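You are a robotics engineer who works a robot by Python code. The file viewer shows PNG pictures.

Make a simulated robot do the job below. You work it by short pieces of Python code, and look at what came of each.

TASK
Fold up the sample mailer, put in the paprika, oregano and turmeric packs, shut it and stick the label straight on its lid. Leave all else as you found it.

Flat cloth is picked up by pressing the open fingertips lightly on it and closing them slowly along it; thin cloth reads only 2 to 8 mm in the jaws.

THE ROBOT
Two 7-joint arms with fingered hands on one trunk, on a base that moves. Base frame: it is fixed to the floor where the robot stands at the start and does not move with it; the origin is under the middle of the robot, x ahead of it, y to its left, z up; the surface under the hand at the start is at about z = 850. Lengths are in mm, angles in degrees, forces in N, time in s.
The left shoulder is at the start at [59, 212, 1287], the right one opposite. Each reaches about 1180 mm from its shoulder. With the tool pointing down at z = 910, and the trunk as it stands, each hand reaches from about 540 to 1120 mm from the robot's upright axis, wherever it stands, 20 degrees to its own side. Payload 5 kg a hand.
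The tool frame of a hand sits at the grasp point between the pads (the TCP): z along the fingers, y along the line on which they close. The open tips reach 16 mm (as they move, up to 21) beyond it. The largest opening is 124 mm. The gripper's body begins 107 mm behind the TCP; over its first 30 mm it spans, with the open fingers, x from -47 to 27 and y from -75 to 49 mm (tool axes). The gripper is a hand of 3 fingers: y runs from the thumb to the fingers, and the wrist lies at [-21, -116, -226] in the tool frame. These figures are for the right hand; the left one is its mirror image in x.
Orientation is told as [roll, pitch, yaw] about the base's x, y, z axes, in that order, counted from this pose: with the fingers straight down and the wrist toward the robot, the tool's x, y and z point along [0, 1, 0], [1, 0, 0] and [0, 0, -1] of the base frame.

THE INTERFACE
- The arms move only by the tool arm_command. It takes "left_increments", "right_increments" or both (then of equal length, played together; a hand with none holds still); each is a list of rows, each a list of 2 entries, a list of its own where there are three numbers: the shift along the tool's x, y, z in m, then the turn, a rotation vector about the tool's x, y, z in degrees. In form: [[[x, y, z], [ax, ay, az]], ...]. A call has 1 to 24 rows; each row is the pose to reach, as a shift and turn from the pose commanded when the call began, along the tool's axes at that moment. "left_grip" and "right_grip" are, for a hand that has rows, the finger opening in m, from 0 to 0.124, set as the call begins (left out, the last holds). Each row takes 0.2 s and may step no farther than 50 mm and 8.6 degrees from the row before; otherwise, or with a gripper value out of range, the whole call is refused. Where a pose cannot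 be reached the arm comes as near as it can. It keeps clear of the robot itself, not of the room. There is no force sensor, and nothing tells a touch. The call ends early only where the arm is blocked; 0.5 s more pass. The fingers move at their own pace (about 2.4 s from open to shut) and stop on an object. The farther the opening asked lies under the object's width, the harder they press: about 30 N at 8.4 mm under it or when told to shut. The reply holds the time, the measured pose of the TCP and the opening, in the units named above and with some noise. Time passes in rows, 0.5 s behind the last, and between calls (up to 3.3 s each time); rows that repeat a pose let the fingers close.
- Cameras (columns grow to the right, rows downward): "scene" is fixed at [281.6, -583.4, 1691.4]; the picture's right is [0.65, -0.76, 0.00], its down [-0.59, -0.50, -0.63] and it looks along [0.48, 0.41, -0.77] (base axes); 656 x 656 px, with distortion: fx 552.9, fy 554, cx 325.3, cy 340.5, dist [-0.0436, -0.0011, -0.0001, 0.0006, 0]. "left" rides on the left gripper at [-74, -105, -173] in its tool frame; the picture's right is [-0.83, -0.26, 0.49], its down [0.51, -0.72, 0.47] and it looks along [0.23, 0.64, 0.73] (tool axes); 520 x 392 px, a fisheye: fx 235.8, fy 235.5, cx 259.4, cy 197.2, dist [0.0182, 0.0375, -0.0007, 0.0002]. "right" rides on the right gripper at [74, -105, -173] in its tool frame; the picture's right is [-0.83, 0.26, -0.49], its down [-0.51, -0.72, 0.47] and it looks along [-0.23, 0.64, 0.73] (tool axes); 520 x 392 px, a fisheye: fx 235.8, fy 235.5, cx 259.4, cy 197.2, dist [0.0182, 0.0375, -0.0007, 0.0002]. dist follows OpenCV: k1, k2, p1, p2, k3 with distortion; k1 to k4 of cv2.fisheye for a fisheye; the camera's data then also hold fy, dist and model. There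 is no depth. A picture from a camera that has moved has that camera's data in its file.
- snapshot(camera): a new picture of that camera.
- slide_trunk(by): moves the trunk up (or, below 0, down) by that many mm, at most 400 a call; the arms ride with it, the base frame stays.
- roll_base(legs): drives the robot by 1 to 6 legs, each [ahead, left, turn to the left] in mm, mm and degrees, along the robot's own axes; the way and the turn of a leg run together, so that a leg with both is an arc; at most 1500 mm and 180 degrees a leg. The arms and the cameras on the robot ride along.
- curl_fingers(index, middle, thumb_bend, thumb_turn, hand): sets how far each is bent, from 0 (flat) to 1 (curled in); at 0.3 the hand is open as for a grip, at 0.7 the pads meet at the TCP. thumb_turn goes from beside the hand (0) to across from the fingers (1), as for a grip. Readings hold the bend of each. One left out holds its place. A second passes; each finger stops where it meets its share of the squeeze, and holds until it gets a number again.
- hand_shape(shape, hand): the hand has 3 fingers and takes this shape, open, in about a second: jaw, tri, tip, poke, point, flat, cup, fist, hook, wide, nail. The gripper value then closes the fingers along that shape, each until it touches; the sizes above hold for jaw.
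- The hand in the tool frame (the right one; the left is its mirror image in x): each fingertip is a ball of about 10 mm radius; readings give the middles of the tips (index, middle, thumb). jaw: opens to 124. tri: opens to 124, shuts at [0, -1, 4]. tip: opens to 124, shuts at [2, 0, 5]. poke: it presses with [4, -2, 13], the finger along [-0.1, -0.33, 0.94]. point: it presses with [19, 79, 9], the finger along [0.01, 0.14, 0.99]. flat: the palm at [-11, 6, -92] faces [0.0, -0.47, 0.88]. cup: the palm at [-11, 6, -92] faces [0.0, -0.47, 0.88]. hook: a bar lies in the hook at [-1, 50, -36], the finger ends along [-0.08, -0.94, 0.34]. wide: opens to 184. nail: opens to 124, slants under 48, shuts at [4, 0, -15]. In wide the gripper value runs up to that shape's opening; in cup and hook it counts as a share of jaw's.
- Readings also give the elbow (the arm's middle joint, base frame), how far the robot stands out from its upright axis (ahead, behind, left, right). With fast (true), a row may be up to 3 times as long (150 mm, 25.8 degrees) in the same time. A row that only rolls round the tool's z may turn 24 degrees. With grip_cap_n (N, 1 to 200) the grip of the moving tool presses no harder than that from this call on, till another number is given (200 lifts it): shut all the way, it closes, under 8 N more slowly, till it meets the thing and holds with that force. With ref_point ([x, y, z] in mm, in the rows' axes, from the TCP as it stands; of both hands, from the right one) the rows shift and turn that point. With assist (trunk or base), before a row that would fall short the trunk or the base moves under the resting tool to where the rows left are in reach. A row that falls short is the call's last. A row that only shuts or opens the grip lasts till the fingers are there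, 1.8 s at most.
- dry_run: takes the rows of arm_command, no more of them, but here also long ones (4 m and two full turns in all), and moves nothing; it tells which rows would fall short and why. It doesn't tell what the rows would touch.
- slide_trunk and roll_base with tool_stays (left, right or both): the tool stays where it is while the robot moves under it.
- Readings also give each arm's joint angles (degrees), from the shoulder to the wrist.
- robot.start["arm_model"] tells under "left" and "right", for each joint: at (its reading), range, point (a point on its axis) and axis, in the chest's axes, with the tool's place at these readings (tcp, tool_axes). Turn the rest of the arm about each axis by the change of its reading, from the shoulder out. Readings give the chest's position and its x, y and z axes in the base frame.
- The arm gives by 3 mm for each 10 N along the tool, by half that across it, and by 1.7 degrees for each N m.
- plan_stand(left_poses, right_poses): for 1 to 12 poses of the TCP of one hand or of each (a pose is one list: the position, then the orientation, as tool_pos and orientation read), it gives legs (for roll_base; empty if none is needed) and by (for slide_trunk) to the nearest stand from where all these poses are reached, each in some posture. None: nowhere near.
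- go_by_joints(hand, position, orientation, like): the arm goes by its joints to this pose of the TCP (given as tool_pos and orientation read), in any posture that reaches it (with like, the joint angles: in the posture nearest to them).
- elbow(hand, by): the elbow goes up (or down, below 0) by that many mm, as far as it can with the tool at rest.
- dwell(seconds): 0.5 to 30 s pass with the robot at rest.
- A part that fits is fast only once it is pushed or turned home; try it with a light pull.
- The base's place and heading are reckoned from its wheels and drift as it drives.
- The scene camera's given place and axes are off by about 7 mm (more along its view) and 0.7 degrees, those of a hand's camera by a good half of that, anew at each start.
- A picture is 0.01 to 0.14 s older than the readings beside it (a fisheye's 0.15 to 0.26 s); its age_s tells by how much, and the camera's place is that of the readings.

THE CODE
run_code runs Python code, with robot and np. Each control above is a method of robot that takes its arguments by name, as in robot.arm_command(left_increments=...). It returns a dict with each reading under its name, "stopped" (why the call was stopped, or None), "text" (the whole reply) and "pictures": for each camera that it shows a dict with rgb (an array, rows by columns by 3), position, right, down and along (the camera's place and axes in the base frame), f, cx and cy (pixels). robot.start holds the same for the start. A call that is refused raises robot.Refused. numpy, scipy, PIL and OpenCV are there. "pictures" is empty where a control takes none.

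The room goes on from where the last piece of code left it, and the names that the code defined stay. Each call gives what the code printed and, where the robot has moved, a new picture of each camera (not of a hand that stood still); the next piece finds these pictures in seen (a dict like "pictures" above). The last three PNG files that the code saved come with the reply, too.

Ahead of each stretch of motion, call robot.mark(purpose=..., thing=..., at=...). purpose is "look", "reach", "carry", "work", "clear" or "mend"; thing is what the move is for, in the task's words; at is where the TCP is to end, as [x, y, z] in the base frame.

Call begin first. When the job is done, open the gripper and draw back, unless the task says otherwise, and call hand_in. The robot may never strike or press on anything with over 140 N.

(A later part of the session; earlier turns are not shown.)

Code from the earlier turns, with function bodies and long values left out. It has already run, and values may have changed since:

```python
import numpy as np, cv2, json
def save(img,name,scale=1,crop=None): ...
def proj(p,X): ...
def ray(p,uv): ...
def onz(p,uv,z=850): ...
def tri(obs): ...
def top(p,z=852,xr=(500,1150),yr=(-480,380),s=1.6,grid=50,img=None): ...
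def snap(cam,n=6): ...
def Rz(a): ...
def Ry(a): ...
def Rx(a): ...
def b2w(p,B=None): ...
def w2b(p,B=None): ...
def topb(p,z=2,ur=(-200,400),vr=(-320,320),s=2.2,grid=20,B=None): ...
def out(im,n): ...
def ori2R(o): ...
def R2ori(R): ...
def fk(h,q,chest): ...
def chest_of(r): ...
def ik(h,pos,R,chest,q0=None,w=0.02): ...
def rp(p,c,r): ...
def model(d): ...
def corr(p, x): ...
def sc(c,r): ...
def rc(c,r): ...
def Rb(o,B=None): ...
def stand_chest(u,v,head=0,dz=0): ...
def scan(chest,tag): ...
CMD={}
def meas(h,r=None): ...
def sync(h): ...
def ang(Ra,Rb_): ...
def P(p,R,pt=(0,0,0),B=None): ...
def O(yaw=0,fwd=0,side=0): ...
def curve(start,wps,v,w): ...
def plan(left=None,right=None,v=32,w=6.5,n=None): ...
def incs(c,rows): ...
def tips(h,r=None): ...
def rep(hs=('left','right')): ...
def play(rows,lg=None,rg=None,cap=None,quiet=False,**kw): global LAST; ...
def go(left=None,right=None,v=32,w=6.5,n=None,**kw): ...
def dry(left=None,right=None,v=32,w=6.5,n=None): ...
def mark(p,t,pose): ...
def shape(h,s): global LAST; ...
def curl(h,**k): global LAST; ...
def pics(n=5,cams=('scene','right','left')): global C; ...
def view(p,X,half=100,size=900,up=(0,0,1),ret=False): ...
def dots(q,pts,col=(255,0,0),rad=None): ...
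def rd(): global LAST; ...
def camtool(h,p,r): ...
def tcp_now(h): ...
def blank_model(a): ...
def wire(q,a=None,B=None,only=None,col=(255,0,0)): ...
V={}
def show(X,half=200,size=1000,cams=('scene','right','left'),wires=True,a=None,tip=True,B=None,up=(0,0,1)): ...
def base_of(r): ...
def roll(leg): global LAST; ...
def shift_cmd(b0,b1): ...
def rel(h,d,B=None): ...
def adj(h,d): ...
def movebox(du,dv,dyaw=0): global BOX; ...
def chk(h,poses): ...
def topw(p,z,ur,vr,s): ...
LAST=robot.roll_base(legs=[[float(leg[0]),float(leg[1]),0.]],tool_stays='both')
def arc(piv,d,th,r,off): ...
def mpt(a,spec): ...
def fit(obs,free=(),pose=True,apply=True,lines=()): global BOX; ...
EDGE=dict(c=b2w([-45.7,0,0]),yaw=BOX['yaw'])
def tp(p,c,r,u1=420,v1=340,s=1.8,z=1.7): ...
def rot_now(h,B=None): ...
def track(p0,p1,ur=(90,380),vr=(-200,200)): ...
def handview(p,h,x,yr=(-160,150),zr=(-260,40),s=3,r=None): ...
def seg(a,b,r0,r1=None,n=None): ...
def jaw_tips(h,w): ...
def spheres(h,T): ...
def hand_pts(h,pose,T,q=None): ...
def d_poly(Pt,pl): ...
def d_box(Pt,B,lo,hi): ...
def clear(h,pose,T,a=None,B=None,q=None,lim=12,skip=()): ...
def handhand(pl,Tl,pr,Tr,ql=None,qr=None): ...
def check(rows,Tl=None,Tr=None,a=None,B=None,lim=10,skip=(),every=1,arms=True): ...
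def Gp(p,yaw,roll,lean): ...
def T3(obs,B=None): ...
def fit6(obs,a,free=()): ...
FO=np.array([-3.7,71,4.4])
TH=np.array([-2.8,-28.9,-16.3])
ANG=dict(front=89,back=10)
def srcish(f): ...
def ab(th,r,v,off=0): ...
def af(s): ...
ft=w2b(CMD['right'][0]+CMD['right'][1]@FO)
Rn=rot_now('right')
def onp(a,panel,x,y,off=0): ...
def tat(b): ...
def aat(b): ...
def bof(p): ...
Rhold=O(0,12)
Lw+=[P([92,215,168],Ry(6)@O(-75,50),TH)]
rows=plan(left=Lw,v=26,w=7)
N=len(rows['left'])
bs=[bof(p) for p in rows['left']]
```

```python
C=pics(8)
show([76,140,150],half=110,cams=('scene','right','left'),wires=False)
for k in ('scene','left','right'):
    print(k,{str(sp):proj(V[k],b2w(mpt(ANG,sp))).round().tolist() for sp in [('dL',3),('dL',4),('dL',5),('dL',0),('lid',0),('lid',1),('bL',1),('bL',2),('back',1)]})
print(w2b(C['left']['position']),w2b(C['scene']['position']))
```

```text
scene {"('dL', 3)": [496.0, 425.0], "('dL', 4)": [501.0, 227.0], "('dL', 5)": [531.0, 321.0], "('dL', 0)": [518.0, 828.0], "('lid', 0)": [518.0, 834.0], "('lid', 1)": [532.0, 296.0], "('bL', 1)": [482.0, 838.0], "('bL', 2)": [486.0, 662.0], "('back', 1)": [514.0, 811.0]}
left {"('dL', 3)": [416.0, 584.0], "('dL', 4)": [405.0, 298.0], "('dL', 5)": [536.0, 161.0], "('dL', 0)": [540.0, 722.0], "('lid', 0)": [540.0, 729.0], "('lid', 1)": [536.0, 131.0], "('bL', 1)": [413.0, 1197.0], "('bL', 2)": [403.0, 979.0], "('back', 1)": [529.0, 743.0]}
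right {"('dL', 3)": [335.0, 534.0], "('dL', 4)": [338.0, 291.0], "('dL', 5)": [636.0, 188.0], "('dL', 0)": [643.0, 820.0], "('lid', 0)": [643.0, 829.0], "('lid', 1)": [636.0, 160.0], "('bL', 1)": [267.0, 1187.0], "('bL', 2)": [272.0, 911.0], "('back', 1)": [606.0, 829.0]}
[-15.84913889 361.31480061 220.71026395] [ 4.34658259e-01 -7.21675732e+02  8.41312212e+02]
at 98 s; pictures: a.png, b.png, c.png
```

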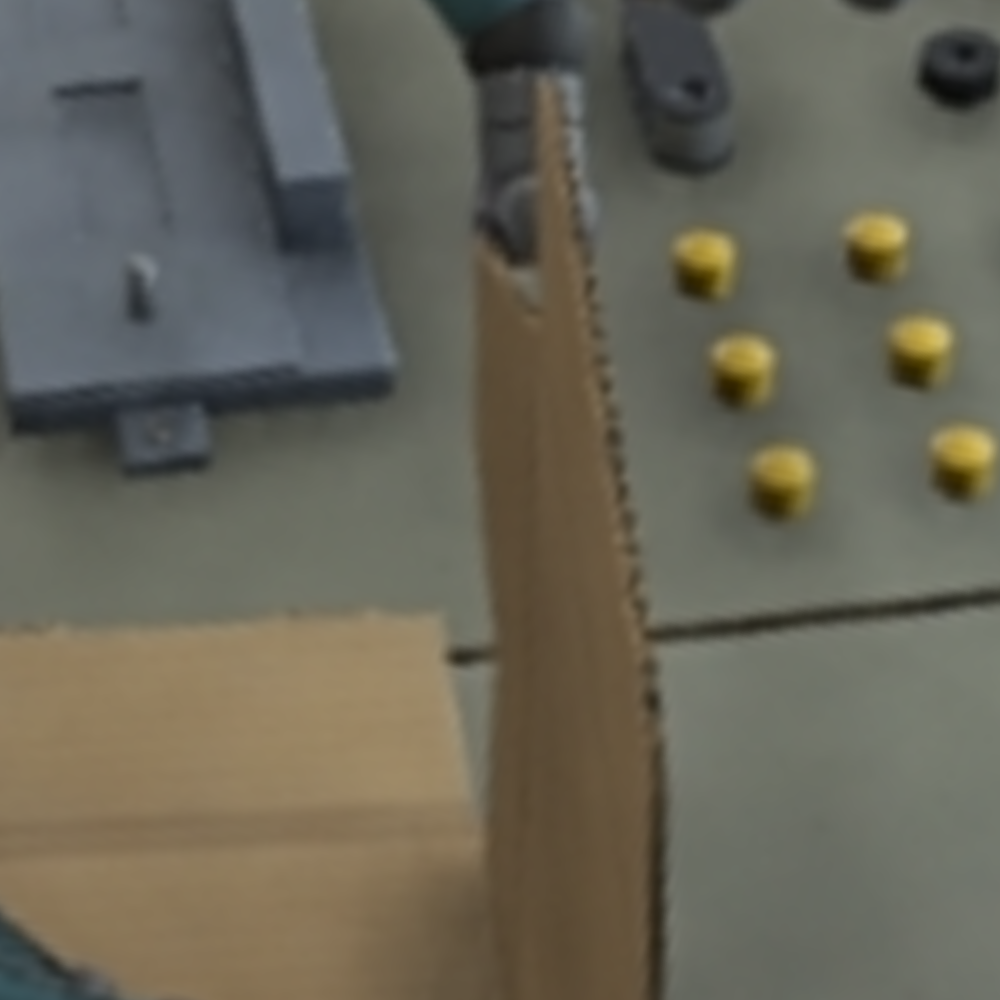

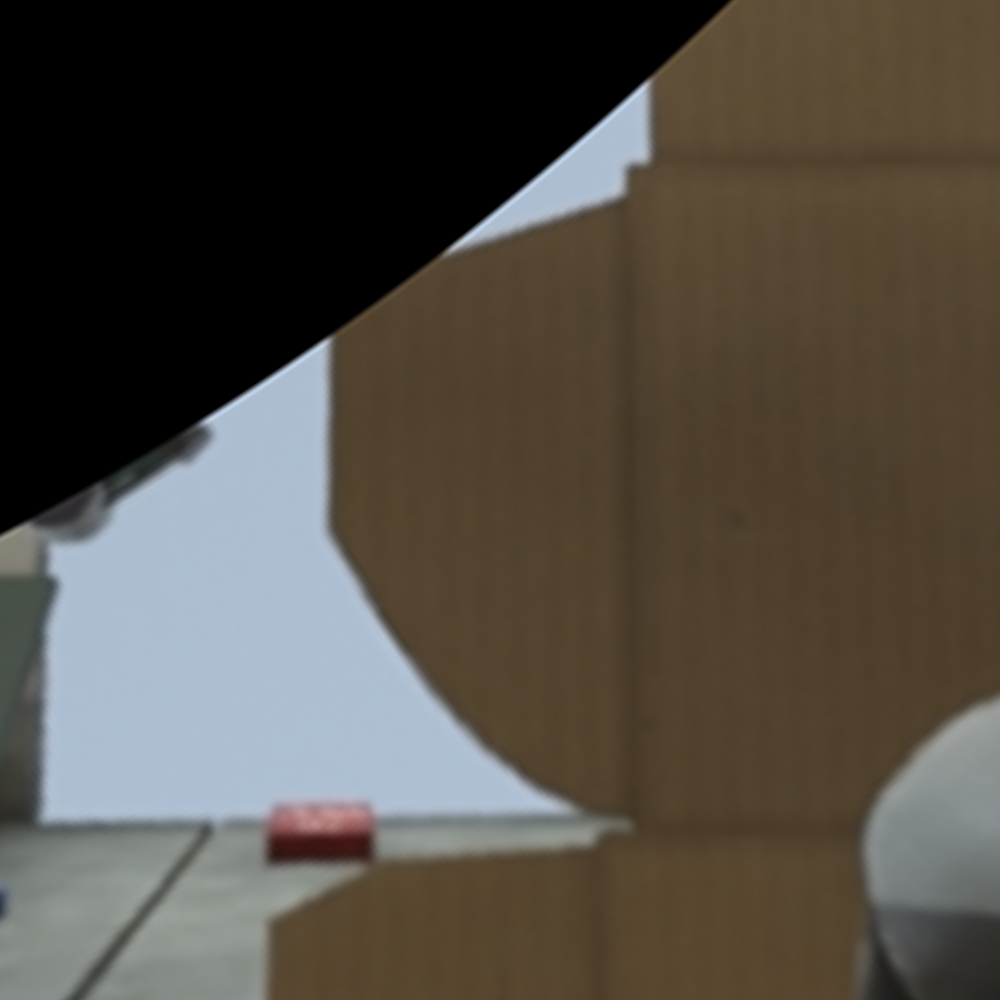

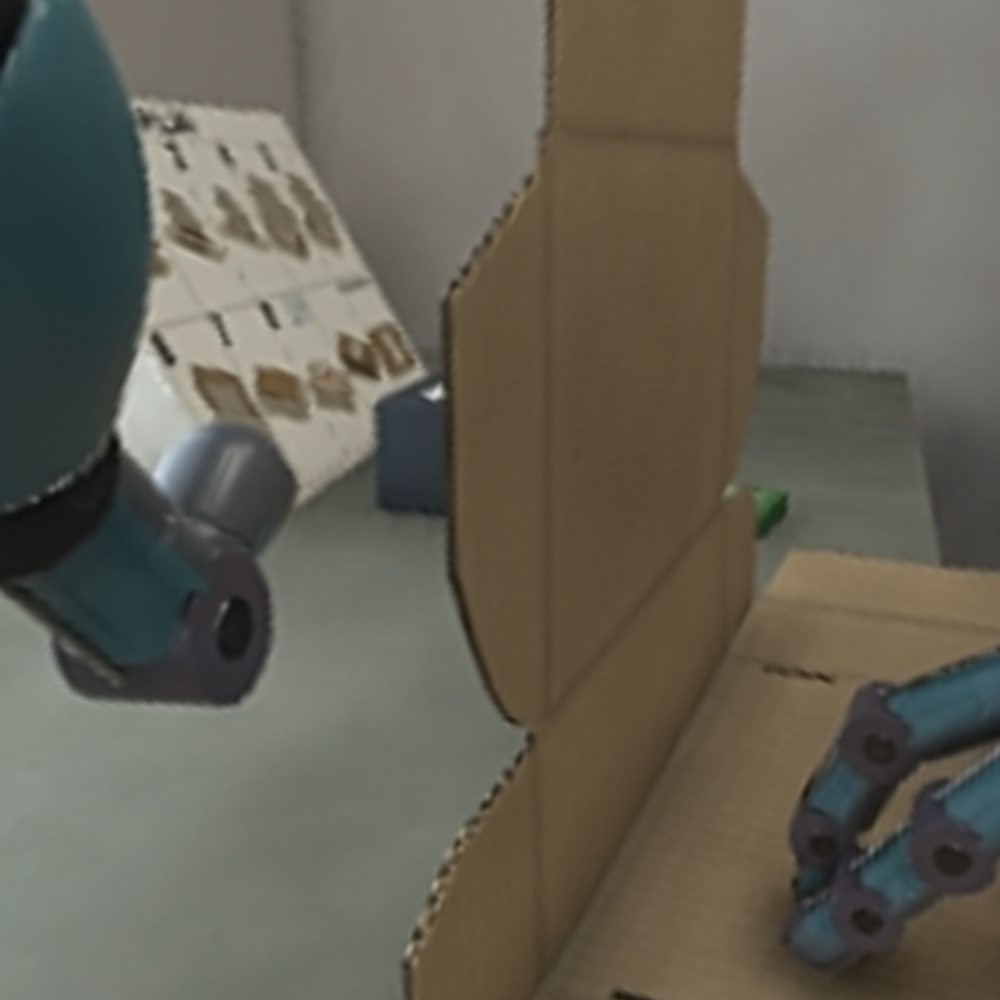

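```python
ANG['dL']=5.5
Rn=rot_now('right'); Rhold=O(-4,13)
Rw=[P([2,63,14],Rn,FO)+(14,),P([3,45,27],O(-1,14),FO),P([5,-10,27],Rhold,FO),P([5,-25,14],Rhold,FO)+(16,),P([5,-25,-1],Rhold,FO)+(8,)]
Lw=[P([70,228,165],Rx(-12)@O(-52,30)),P([4,222,100],O(0,0,-45))]
rows=plan(left=Lw,right=Rw,v=30,w=7)
check(rows,lim=20,skip=('base','table'))
```

```text
0  r:[(0, 'palm', 'front'), (11, 'index', 'front'), (17, 'middle', 'front')]
1  r:[(7, 'palm', 'front'), (15, 'index', 'front')]
2  r:[(19, 'palm', 'front')]
7  r:[(17, 'palm', 'front')]
8  r:[(12, 'palm', 'front')]
9  r:[(7, 'palm', 'front')]
10  r:[(3, 'palm', 'front'), (19, 'index', 'front')]
11  r:[(0, 'palm', 'front'), (18, 'index', 'front')]
12 rows checked; q end {'left': [48.0, 49.0, -30.0, 113.0, 70.0, -51.0, 43.0], 'right': [31.0, 25.0, -38.0, 131.0, -15.0, -91.0, 53.0]}
at 98 s; pictures: none, as the robot has not moved
```

```python
mark('reach','mailer left ears',Lw[-1])
play(rows)
shape('left','wide'); rep(['left'])
C=pics(4)
show([0,120,50],half=230)
```

```text
["left joints allow a turn about the tool's z of: [200.0, -140.0]", "right joints allow a turn about the tool's z of: [90.0, -300.0]"]
left tcp [  3.9 222.2 101. ] err [-0.1  0.2  1. ] aerr 0.2 w 134.4 bend [0.0, 0.0, 0.37, 1.0] 
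   tips(box) [[123.0, 231.8, 133.1], [134.4, 250.1, 107.6], [-25.6, 231.6, 114.8]] tool [[-16.2, 119.0, -29.8], [14.7, 130.5, -24.7], [-3.0, -29.5, -16.3]] 
   q [50.9, 51.8, -35.2, 112.9, 71.1, -47.3, 44.5] elb [-495.  607.  175.]
right tcp [-65.4 -15.8  -3.3] err [-0.6  0.6  9.4] aerr 2.7 w 122.4 bend [0.3, 0.29, 0.3, 0.97] 
   tips(box) [[4.8, -12.2, 12.3], [4.9, -36.4, 12.4], [-134.5, -10.4, -25.0]] tool [[8.8, 71.3, 3.8], [-15.3, 73.2, 4.3], [0.4, -72.6, 2.1]] 
   q [30.6, 25.6, -38.8, 131.3, -18.1, -89.9, 53.6] elb [-446. -372.    1.]
left tcp [  3.9 222.6 101.1] err [-0.1  0.6  1.1] aerr 0.3 w 179.2 bend [0.14, 0.15, 0.0, 1.0] 
   tips(box) [[106.3, 230.4, 120.8], [108.1, 245.9, 103.0], [-97.2, 234.9, 115.8]] tool [[-8.5, 102.3, -19.9], [15.0, 104.1, -18.2], [-1.6, -101.2, -18.7]] 
   q [51.0, 51.8, -35.2, 112.8, 71.2, -47.3, 44.4] elb [-495.  607.  175.]
at 102 s; pictures: scene, right, left, a.png, b.png, c.png
```

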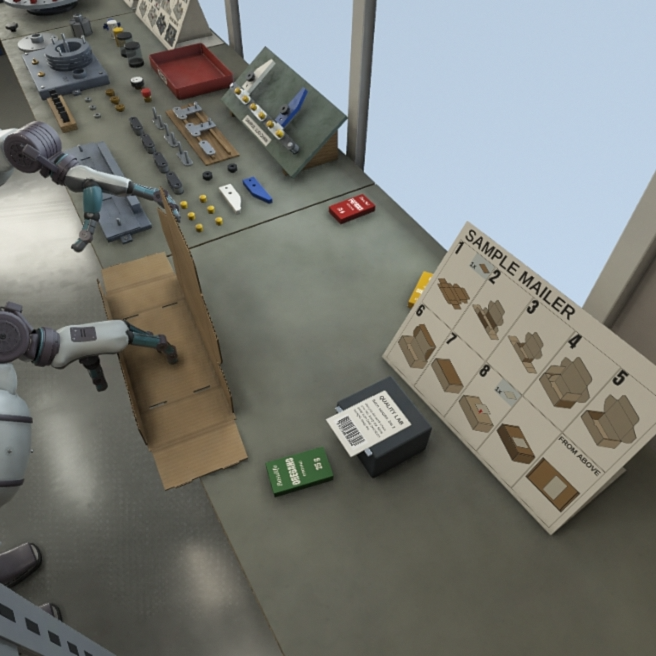

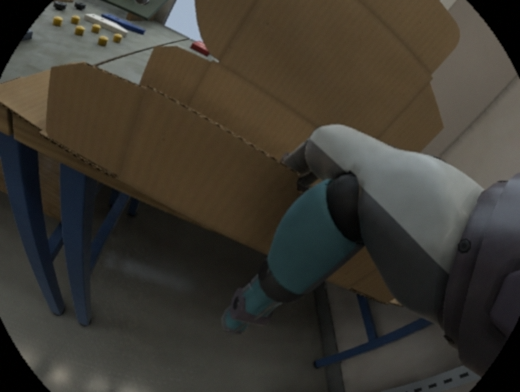

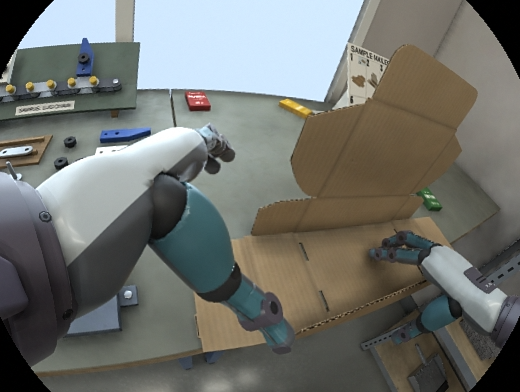

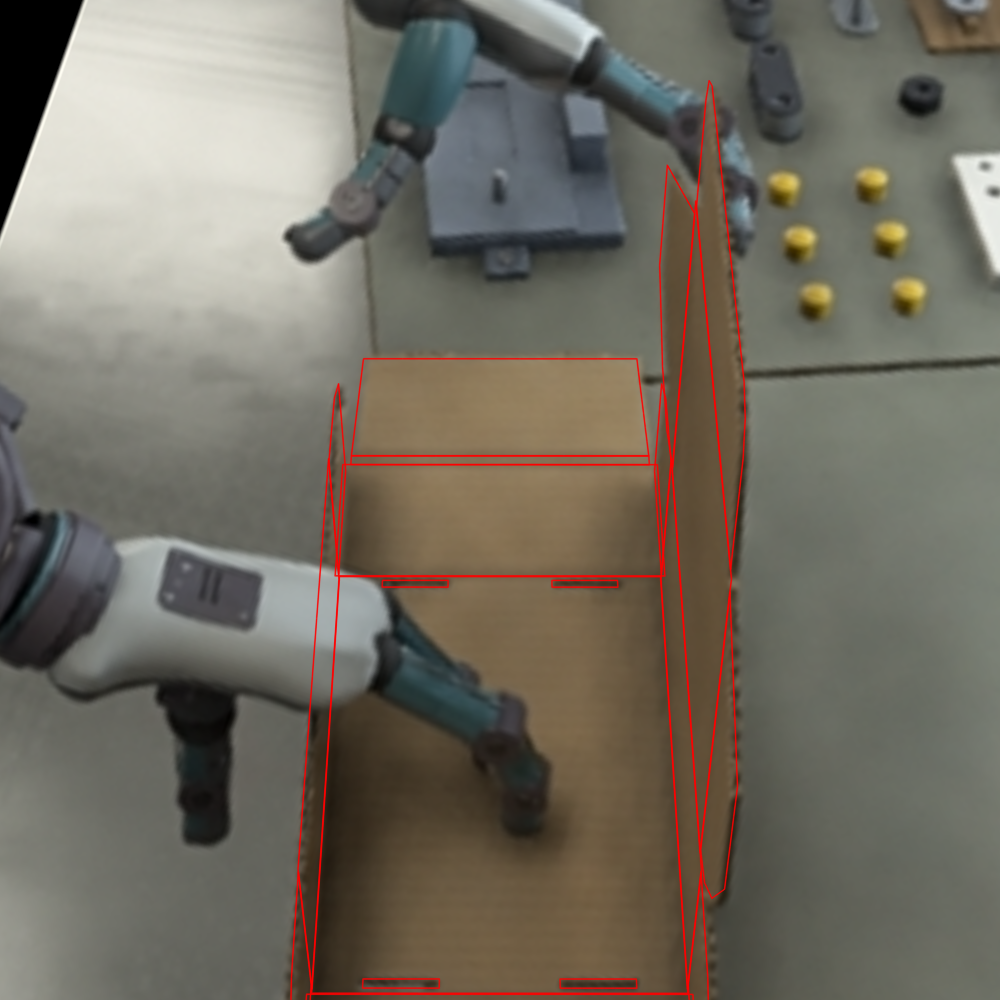

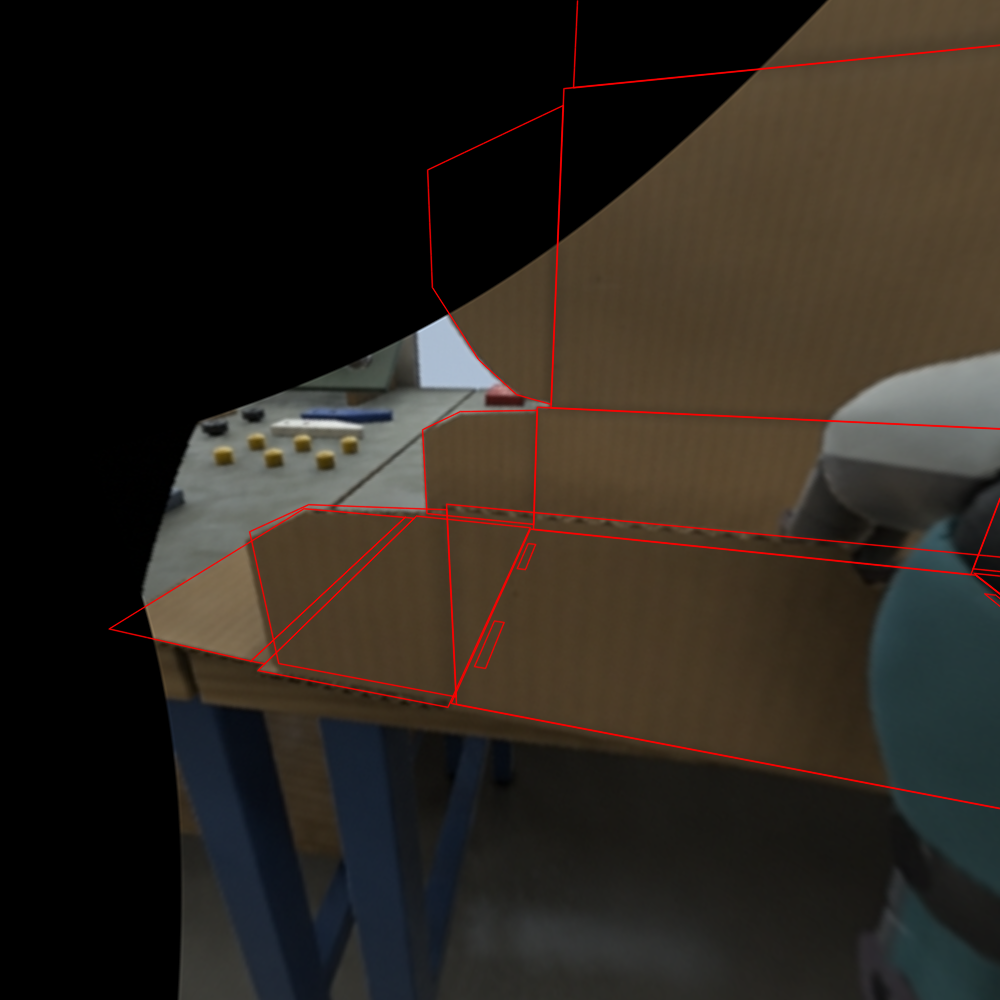

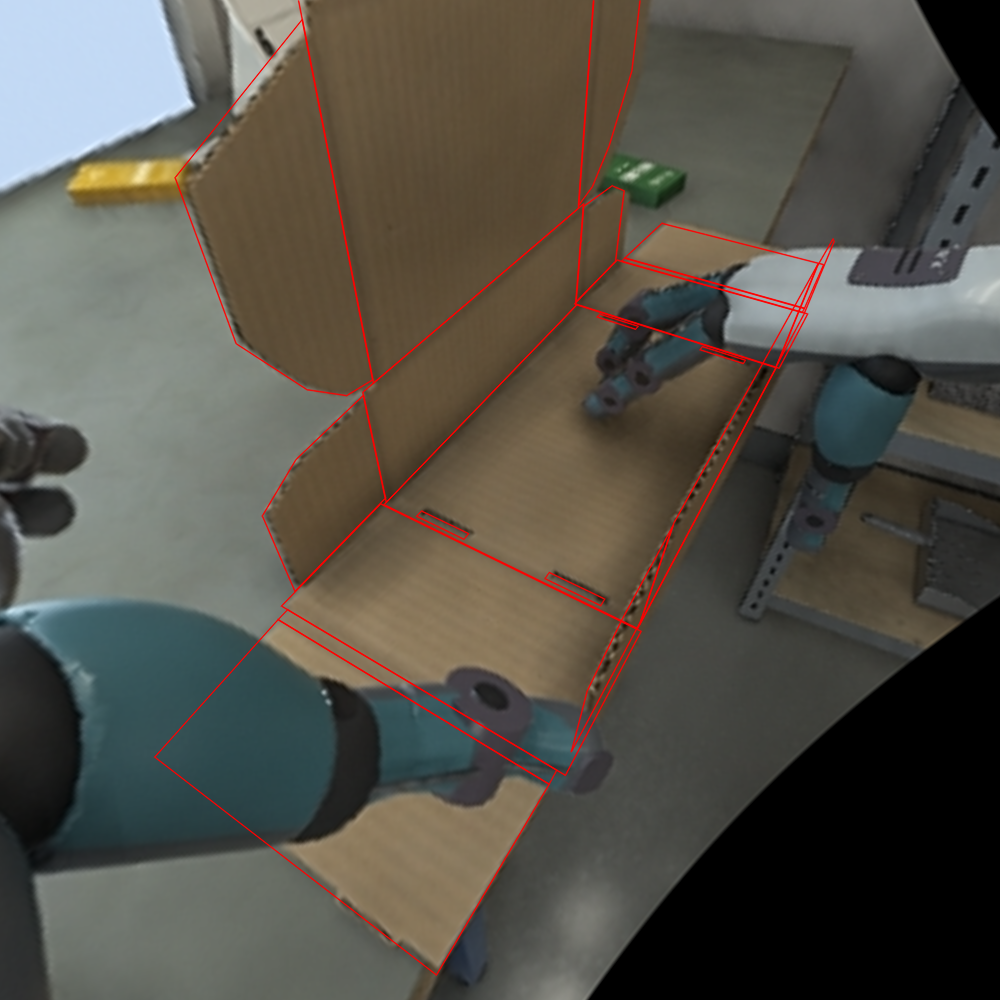

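```python
def wtips(h,w):
    s=1 if h=='right' else -1
    A=np.array([[8.5*s,102.3,-19.9],[-15*s,104.1,-18.2],[1.6*s,-101.2,-18.7]]); B_=np.array([[8.7*s,71,4],[-15.5*s,72,5],[0,-72,2]]); 
    if w>=124: k=(w-124)/55; T_=B_+(A-B_)*k; T_[:,2]+=4*k*(1-k)*3; return T_
    return jaw_tips(h,w)
def earang(h,pose,T,sd,b0):
    out_=[]
    D=hand_pts(h,pose,T); 
    for e,b,parts in (('f'+sd,b0[0],('thumb','thumb_tip')),('b'+sd,b0[1],('index','index_tip','middle','middle_tip'))):
        def dist(b):
            a=dict(ANG); a[e]=b; pl=b2w(blank_model(a)[e]); return min(((d_poly(D[k][:,:3],pl)-D[k][:,3]).min(),k) for k in parts)
        while dist(b)[0]<1.2 and b<170: b+=1
        out_.append((b,dist(b)[1],round(dist(b)[0])))
    return out_
Re=O(0,0,-60); b=[0,0]
for w,v_ in [(179,160),(165,160),(150,160),(135,160),(120,160),(100,160),(80,160),(60,158),(40,152),(40,145),(40,138),(40,131),(40,124),(40,117),(40,112),(40,108),(40,103),(40,98),(40,93)]:
    p=P([0,v_,36],O(3.5*np.clip((160-v_)/30,0,1),0,-60)); T_=wtips('left',w)
    r_=earang('left',p,T_,'L',b); b=[r_[0][0],r_[1][0]]
    a=dict(ANG); a.update(fL=b[0],bL=b[1])
    print(w,v_,r_,[c for c in clear('left',p,T_,a,lim=12) if c[2] not in('fL','bL')][:3])
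```

```text
179 160 [(4, 'thumb', 2), (0, 'index', 11)] []
165 160 [(10, 'thumb', 2), (0, 'index', 2)] []
150 160 [(15, 'thumb', 2), (8, 'index', 2)] []
135 160 [(20, 'thumb', 2), (19, 'index_tip', 1)] [(9, 'middle_tip', 'oL')]
120 160 [(27, 'thumb_tip', 1), (33, 'index_tip', 2)] [(7, 'middle_tip', 'oL'), (11, 'middle_tip', 'table')]
100 160 [(39, 'thumb_tip', 1), (46, 'index_tip', 2)] [(7, 'middle_tip', 'oL'), (11, 'middle_tip', 'table')]
80 160 [(50, 'thumb_tip', 2), (55, 'index_tip', 1)] [(7, 'middle_tip', 'oL'), (11, 'middle_tip', 'table'), (12, 'middle', 'oL')]
60 158 [(59, 'thumb_tip', 2), (64, 'index_tip', 2)] [(7, 'middle_tip', 'oL'), (10, 'middle', 'oL'), (11, 'middle_tip', 'table')]
40 152 [(70, 'thumb_tip', 2), (74, 'index_tip', 2)] [(7, 'middle_tip', 'oL'), (11, 'middle', 'oL'), (11, 'middle_tip', 'table')]
40 145 [(78, 'thumb_tip', 2), (81, 'index_tip', 1)] [(7, 'middle_tip', 'oL'), (11, 'middle', 'oL'), (11, 'middle_tip', 'table')]
40 138 [(86, 'thumb_tip', 1), (89, 'index_tip', 2)] [(7, 'middle_tip', 'oL'), (11, 'middle', 'oL'), (11, 'middle_tip', 'table')]
40 131 [(95, 'thumb_tip', 1), (97, 'index_tip', 1)] [(7, 'middle_tip', 'oL'), (11, 'middle', 'oL'), (11, 'middle_tip', 'table')]
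40 124 [(104, 'thumb_tip', 2), (106, 'index_tip', 2)] [(7, 'middle_tip', 'oL'), (10, 'middle_tip', 'base'), (11, 'middle', 'oL')]
40 117 [(112, 'thumb_tip', 1), (114, 'index_tip', 1)] [(7, 'middle_tip', 'oL'), (8, 'middle_tip', 'base'), (11, 'middle', 'oL')]
40 112 [(118, 'thumb_tip', 2), (120, 'index_tip', 2)] [(7, 'middle_tip', 'base'), (8, 'middle_tip', 'oL'), (11, 'middle', 'oL')]
40 108 [(122, 'thumb_tip', 1), (124, 'index_tip', 1)] [(7, 'middle_tip', 'base'), (8, 'middle_tip', 'oL'), (11, 'middle', 'base')]
40 103 [(127, 'thumb_tip', 1), (129, 'index_tip', 2)] [(7, 'middle_tip', 'base'), (11, 'middle', 'base'), (11, 'middle_tip', 'oL')]
40 98 [(132, 'thumb_tip', 2), (135, 'index', 2)] [(7, 'middle_tip', 'base'), (11, 'middle', 'base'), (11, 'middle_tip', 'table')]
40 93 [(136, 'thumb_tip', 2), (141, 'index', 2)] [(7, 'middle_tip', 'base'), (11, 'middle', 'base'), (11, 'middle_tip', 'table')]
at 102 s; pictures: none, as the robot has not moved
```

```python
Lw=[P([1,192,58],O(0,0,-58)),P([0,161,42],O(0,0,-60))]
rows=plan(left=Lw,v=26); check(rows,lim=8,skip=('base','table'))
mark('reach','mailer left ears',Lw[-1]); play(rows,quiet=True)
Lw=[P([0,159,42],O(0,0,-60))+(0.22,),P([0,150,42],O(1,0,-60))+(2.5,),P([0,109,42],O(3.5,0,-60))+(9,)]
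rows=plan(left=Lw); print([round(w2b(p[0])[1]) for p in rows['left']])
mark('work','mailer left ears',Lw[-1]); play(rows,lg=40,cap=200)
C=pics(4); ANG.update(fL=121,bL=123)
show([0,100,50],half=150)
```

```text
3  l:[(-1, 'thumb', 'fL')]
4 rows checked; q end {'left': [43.0, 45.0, -35.0, 107.0, 80.0, -36.0, 35.0]}
["left joints allow a turn about the tool's z of: [190.0, -150.0]"]
[161, 161, 161, 161, 161, 160, 160, 160, 159, 158, 156, 153, 149, 144, 136, 128, 118, 109]
["left joints allow a turn about the tool's z of: [10.0, -140.0]"]
left tcp [ -0.5 117.1  47.3] err [-0.5  8.1  5.3] aerr 0.4 w 83.2 bend [0.5, 0.5, 0.37, 0.99] 
   tips(box) [[41.0, 110.2, 52.7], [40.5, 123.2, 30.7], [-67.3, 112.8, 44.0]] tool [[-9.2, 41.1, 5.3], [16.3, 41.2, 5.1], [2.5, -66.9, 2.1]] 
   q [42.0, 40.5, -35.6, 111.0, 64.7, -36.1, 49.0] elb [-510.  536.   86.]
at 108 s; pictures: scene, right, left, a.png, b.png, c.png
```

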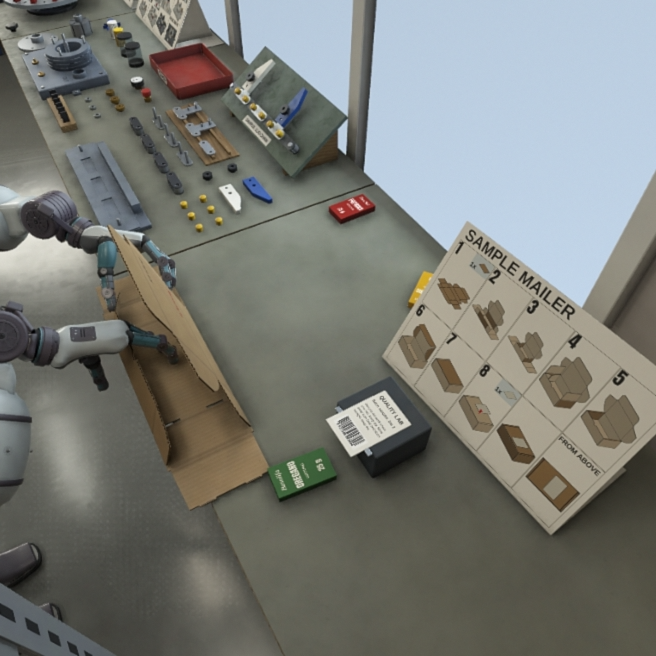

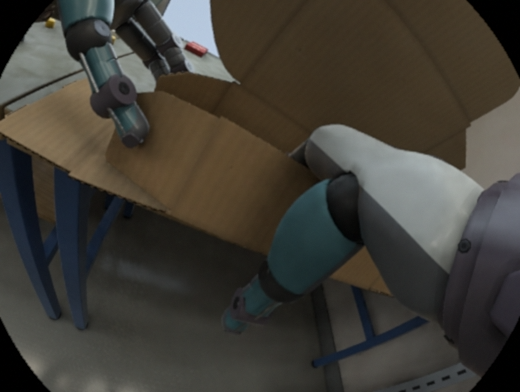

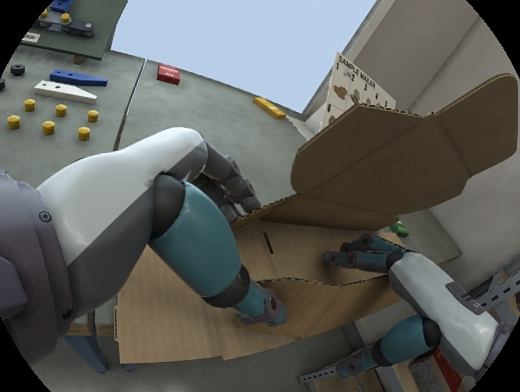

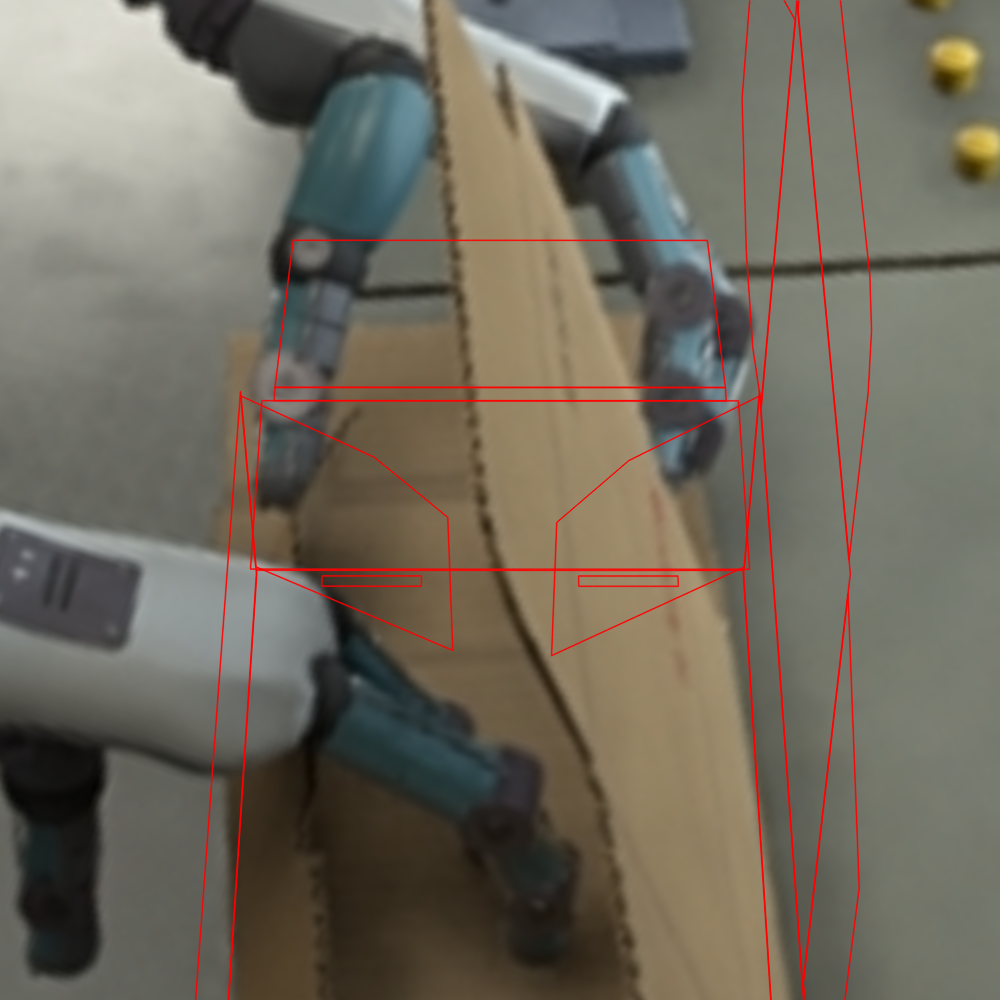

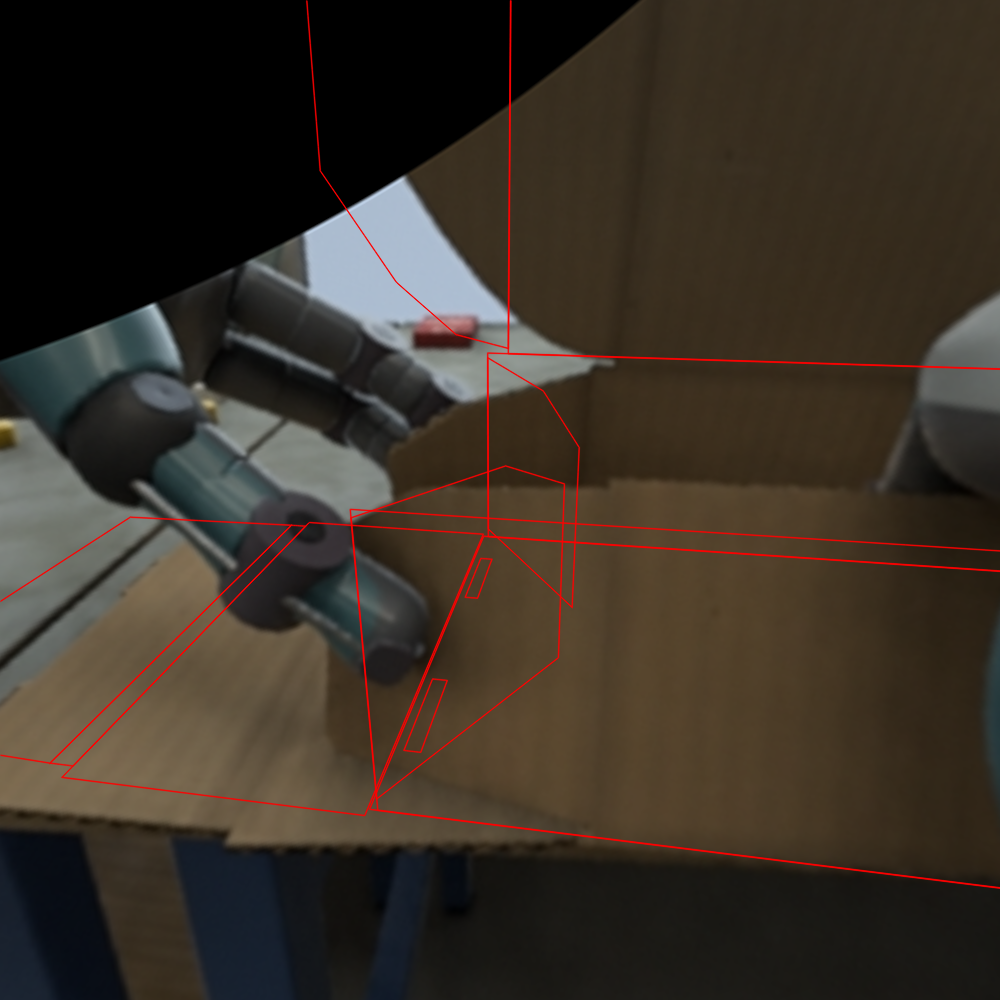

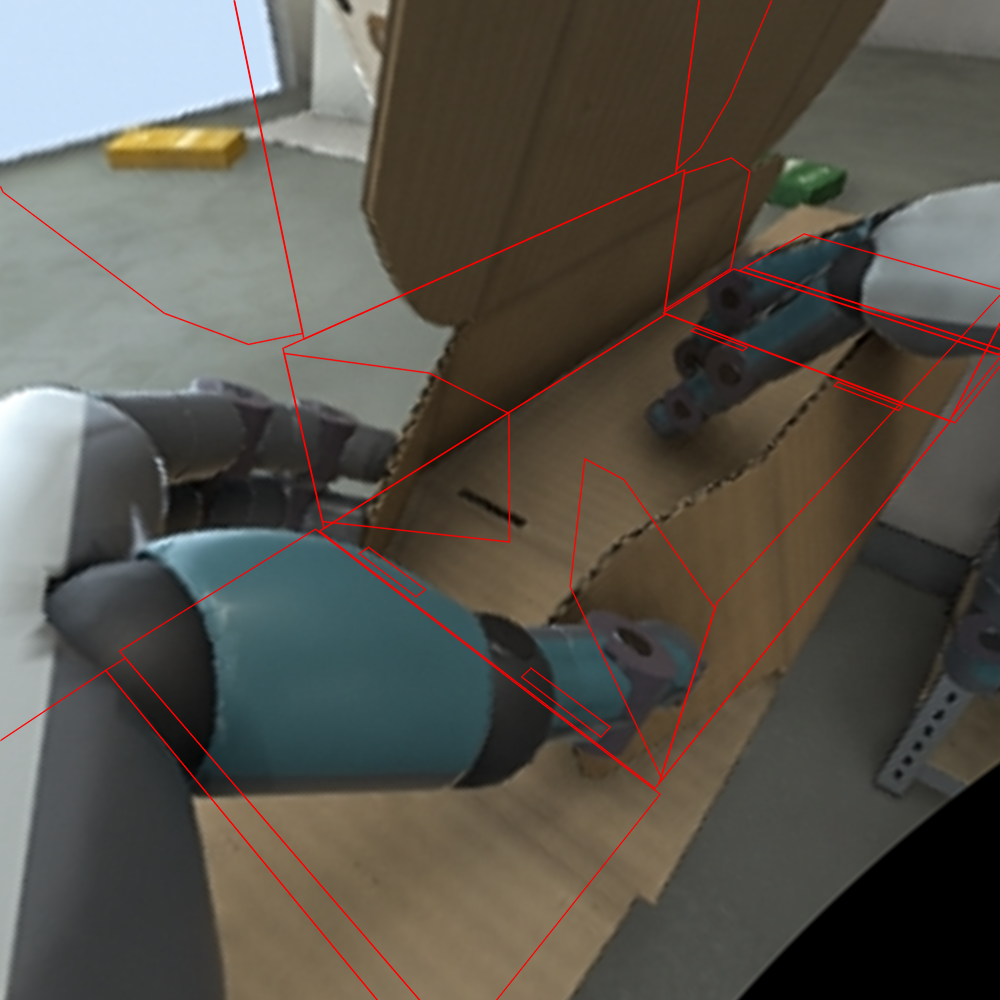

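```python
movebox(0,-40,4); ANG.update(fL=25,bL=25,front=105,back=110)
show([0,0,20],half=330,cams=('scene',),wires=False)
show([0,-220,0],half=150,cams=('right','scene'),wires=False) if False else None
Va=V['scene']
Vb=view(C['scene'],b2w([40,-230,0]),150,1000); out(Vb['rgb'],'b.png')
for sp in [('slotRa',),('slotRb',),('slotLa',),('slotLb',),('iL',2),('iR',1),('iL',1),('iR',2)]:
    print(sp,proj(V['scene'],b2w(mpt(ANG,sp))).round())
```

```text
('slotRa',) [576. 656.]
('slotRb',) [448. 663.]
('slotLa',) [544. 391.]
('slotLb',) [432. 396.]
('iL', 2) [566. 236.]
('iR', 1) [660. 896.]
('iL', 1) [384. 244.]
('iR', 2) [407. 912.]
at 108 s; pictures: a.png, b.png
```

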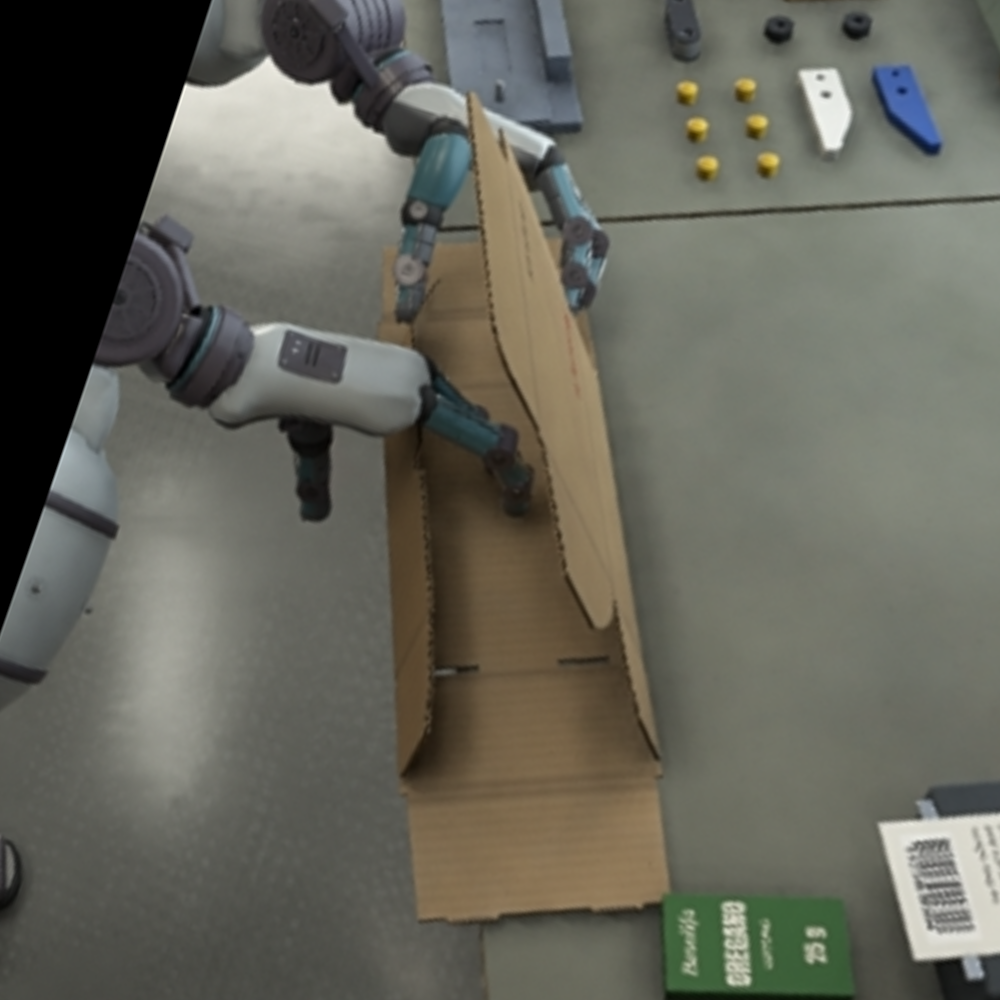

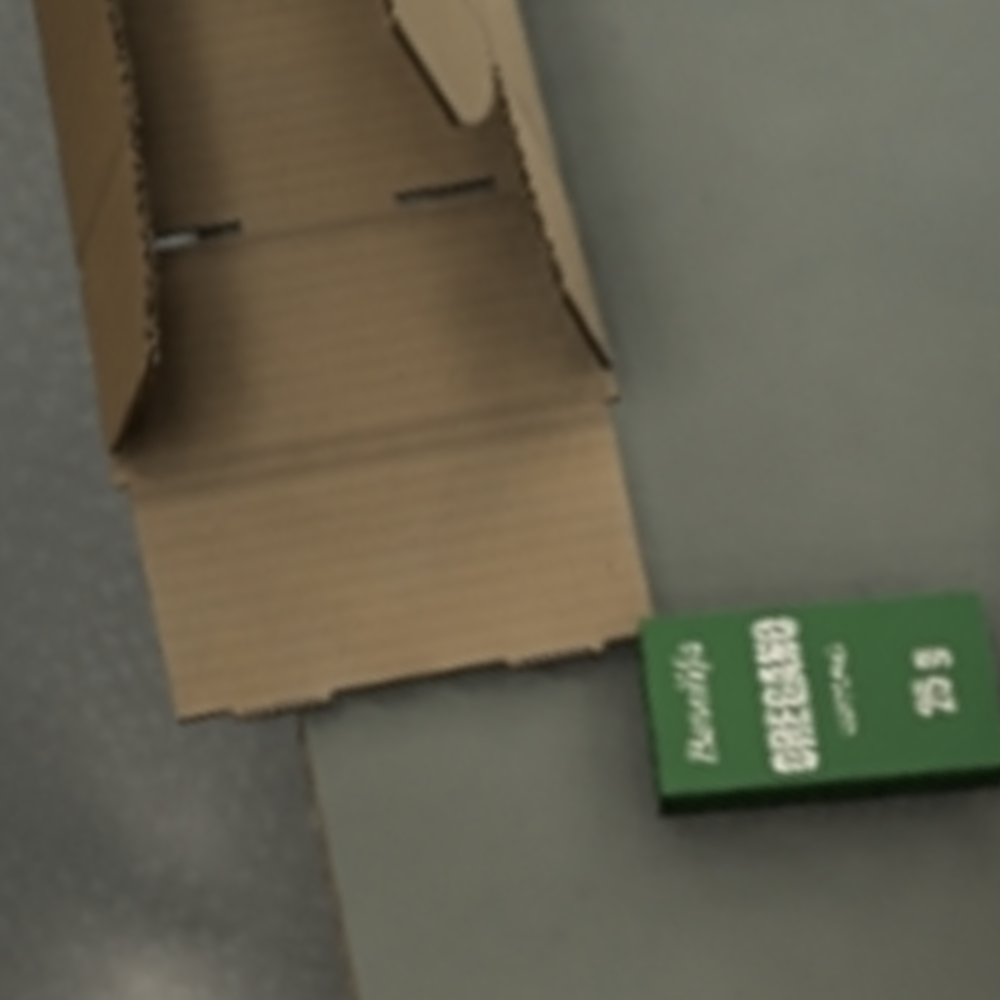

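```python
q=Va
fit([(q,(583,661),('slotRa',)),(q,(420,920),('iR',2)),(q,(385,247),('iL',1)),(q,(560,239),('iL',2)),(q,(662,775),('oR',1)),(q,(401,792),('oR',2))])
print(w2b(tips('left')).round(1),w2b(tips('right')).round(1))
print('table edge in box', [w2b(b2w([0,v,0],EDGE)).round() for v in (-320,-190,-40,110,240)])
ANG.update(front=89,back=89,fL=0,bL=0)
def Rear(pitch,yaw,side): return Rz(yaw)@Ry(-pitch)@O(0,0,side)
b=[0,0]
for w,v_ in [(179,174),(165,174),(150,174),(135,174),(120,174),(100,174),(80,174),(60,174),(45,174)]:
    p=P([0,v_,26],Rear(6.5,-4,-62)); T_=wtips('left',w); T_[0]=wtips('left',179)[0]
    r_=earang('left',p,T_,'L',b); b=[r_[0][0],r_[1][0]]
    a=dict(ANG); a.update(fL=b[0],bL=b[1])
    print(w,v_,r_,w2b(p[0]+T_@p[1].T)[1:].round().tolist(),[c for c in clear('left',p,T_,a,lim=12) if c[2] not in('fL','bL','table')][:3])
chk('left',[p]); print(clear('left',p,T_,a,q=ik('left',*p,chest_of(LAST),np.array(LAST['left_joint angles']))[0],lim=60))
```

```text
move [ 2.4 -4.4  0.8] {} res [0.4 0.6 3.1 3.  1.6 0.7] []
[[ 51.2 150.7  52.7]
 [ 51.7 163.7  30.7]
 [-56.5 162.4  44. ]] [[   7.8   26.1   15.7]
 [   5.3    2.8   16.6]
 [-129.9   42.7  -23.3]]
table edge in box [array([ -38., -273.,    0.]), array([ -39., -143.,    0.]), array([-39.,   7.,   0.]), array([-39., 157.,   0.]), array([-39., 287.,   0.])]
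179 174 [(0, 'thumb', 12), (0, 'index', 12)] [[105.0, 190.0, 33.0], [-100.0, 197.0, 25.0]] []
165 174 [(0, 'thumb', 3), (0, 'middle_tip', 9)] [[97.0, 183.0, 28.0], [-93.0, 190.0, 22.0]] []
150 174 [(7, 'thumb', 2), (1, 'middle_tip', 2)] [[88.0, 178.0, 24.0], [-85.0, 184.0, 19.0]] [(8, 'thumb_tip', 'oL'), (12, 'thumb', 'oL')]
135 174 [(13, 'thumb', 2), (10, 'middle_tip', 2)] [[80.0, 174.0, 20.0], [-77.0, 179.0, 18.0]] [(5, 'thumb_tip', 'oL'), (8, 'middle_tip', 'oL'), (8, 'thumb', 'oL')]
120 174 [(19, 'thumb_tip', 2), (19, 'middle_tip', 2)] [[71.0, 172.0, 18.0], [-69.0, 177.0, 17.0]] [(4, 'thumb_tip', 'oL'), (5, 'middle_tip', 'oL'), (8, 'thumb', 'oL')]
100 174 [(28, 'thumb_tip', 1), (28, 'middle_tip', 2)] [[61.0, 173.0, 17.0], [-59.0, 176.0, 18.0]] [(4, 'middle_tip', 'oL'), (5, 'thumb_tip', 'oL'), (9, 'middle', 'oL')]
80 174 [(37, 'thumb_tip', 2), (36, 'middle_tip', 2)] [[52.0, 173.0, 16.0], [-50.0, 174.0, 18.0]] [(3, 'middle_tip', 'oL'), (6, 'thumb_tip', 'oL'), (8, 'middle', 'oL')]
60 174 [(44, 'thumb_tip', 1), (43, 'middle_tip', 2)] [[42.0, 174.0, 15.0], [-40.0, 173.0, 20.0]] [(2, 'middle_tip', 'oL'), (5, 'middle', 'oL'), (7, 'thumb_tip', 'oL')]
45 174 [(49, 'thumb_tip', 2), (47, 'middle_tip', 2)] [[34.0, 174.0, 14.0], [-32.0, 173.0, 20.0]] [(1, 'middle_tip', 'oL'), (5, 'middle', 'oL'), (8, 'thumb_tip', 'oL')]
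left e0 [ 38.  41. -35. 108.  78. -28.  30.] elb [-487.  624.   84.] wr [-110.  391.   99.] cam [-112.  300.  158.]
[(1, 'middle_tip', 'oL'), (2, 'middle_tip', 'bL'), (2, 'thumb_tip', 'fL'), (5, 'middle', 'oL'), (5, 'middle_tip', 'table'), (7, 'thumb', 'fL'), (8, 'thumb_tip', 'oL'), (9, 'middle', 'table'), (11, 'middle', 'bL'), (11, 'middle', 'sL'), (11, 'thumb', 'oL'), (11, 'thumb_tip', 'table'), (15, 'middle', 'iL'), (15, 'middle_tip', 'sL'), (15, 'thumb', 'table'), (17, 'thumb', 'sL'), (19, 'thumb', 'iL'), (20, 'thumb_tip', 'sL'), (21, 'middle_tip', 'iL'), (25, 'thumb_tip', 'iL'), (40, 'palm', 'iL'), (43, 'palm', 'table'), (45, 'index_tip', 'table'), (45, 'middle_tip', 'base'), (45, 'thumb_tip', 'bL'), (46, 'index_tip', 'oL'), (46, 'middle_tip', 'fL'), (46, 'thumb_tip', 'base'), (48, 'thumb', 'bL'), (48, 'wrist', 'table'), (50, 'index', 'table'), (50, 'index_tip', 'sL'), (51, 'index', 'oL'), (51, 'index_tip', 'bL'), (52, 'index_tip', 'dL'), (52, 'index_tip', 'iL'), (52, 'thumb', 'base'), (53, 'index', 'sL'), (53, 'middle', 'base'), (54, 'index', 'dL'), (54, 'index', 'iL'), (54, 'middle', 'fL'), (56, 'index_tip', 'back'), (56, 'wrist', 'plate'), (57, 'index', 'bL'), (59, 'wrist', 'iL'), (60, 'middle_tip', 'back'), (60, 'thumb_tip', 'front')]
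at 108 s; pictures: none, as the robot has not moved
```

```python
rep(['right'])
print(w2b(CMD['left'][0]))
Lw=[P([8,168,44],O(-1,0,-60))+(6,),P([2,176,40],Rear(2,-3,-61))+(2.5,),P([0,175,28],Rear(6,-4,-62))+(5,)]
rows=plan(left=Lw); print([w2b(p[0]).round().tolist() for p in rows['left']])
mark('mend','mailer left ears',Lw[-1]); play(rows,lg=124 if False else 184)
rep(['right'])
C=pics(4)
show([0,100,40],half=170)
```

```text
right tcp [-62.1  30.   -0.8] err [ 2.8 -3.5 11.9] aerr 3.7 w 122.4 bend [0.3, 0.3, 0.3, 0.97] 
   tips(box) [[7.8, 26.1, 15.7], [5.3, 2.8, 16.6], [-129.9, 42.7, -23.3]] tool [[8.8, 71.3, 3.8], [-14.6, 73.2, 3.4], [0.4, -72.6, 2.1]] 
   q [30.5, 25.5, -38.8, 131.3, -19.4, -90.1, 54.3] elb [-477. -289.    1.]
[ 10.18977151 152.94316932  42.        ]
[[10.0, 158.0, 43.0], [9.0, 164.0, 44.0], [8.0, 168.0, 44.0], [7.0, 171.0, 44.0], [5.0, 174.0, 43.0], [3.0, 175.0, 42.0], [2.0, 176.0, 40.0], [1.0, 176.0, 37.0], [1.0, 175.0, 33.0], [0.0, 175.0, 28.0]]
["left joints allow a turn about the tool's z of: [0.0, -150.0]"]
left tcp [ -0.7 174.8  28.1] err [-0.7 -0.2  0.1] aerr 0.4 w 182.6 bend [0.15, 0.16, 0.0, 1.0] 
   tips(box) [[99.3, 179.1, 54.8], [101.9, 191.1, 32.5], [-101.9, 198.5, 26.8]] tool [[-9.2, 101.7, -17.7], [16.2, 101.2, -17.8], [-0.1, -102.2, -19.0]] 
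   q [39.7, 43.2, -37.1, 108.7, 77.8, -27.1, 32.1] elb [-480.  636.   95.]
right tcp [-63.5  31.4  -3.8] err [ 1.4 -2.1  8.9] aerr 3.1 w 122.4 bend [0.3, 0.3, 0.3, 0.97] 
   tips(box) [[6.6, 28.4, 12.2], [3.0, 4.5, 11.2], [-131.6, 43.4, -25.8]] tool [[8.8, 71.3, 3.8], [-15.4, 71.4, 4.9], [0.4, -72.6, 2.1]] 
   q [30.5, 25.7, -38.8, 131.2, -18.6, -89.8, 53.9] elb [-476. -291.    5.]
at 111 s; pictures: scene, left, a.png, b.png, c.png
```

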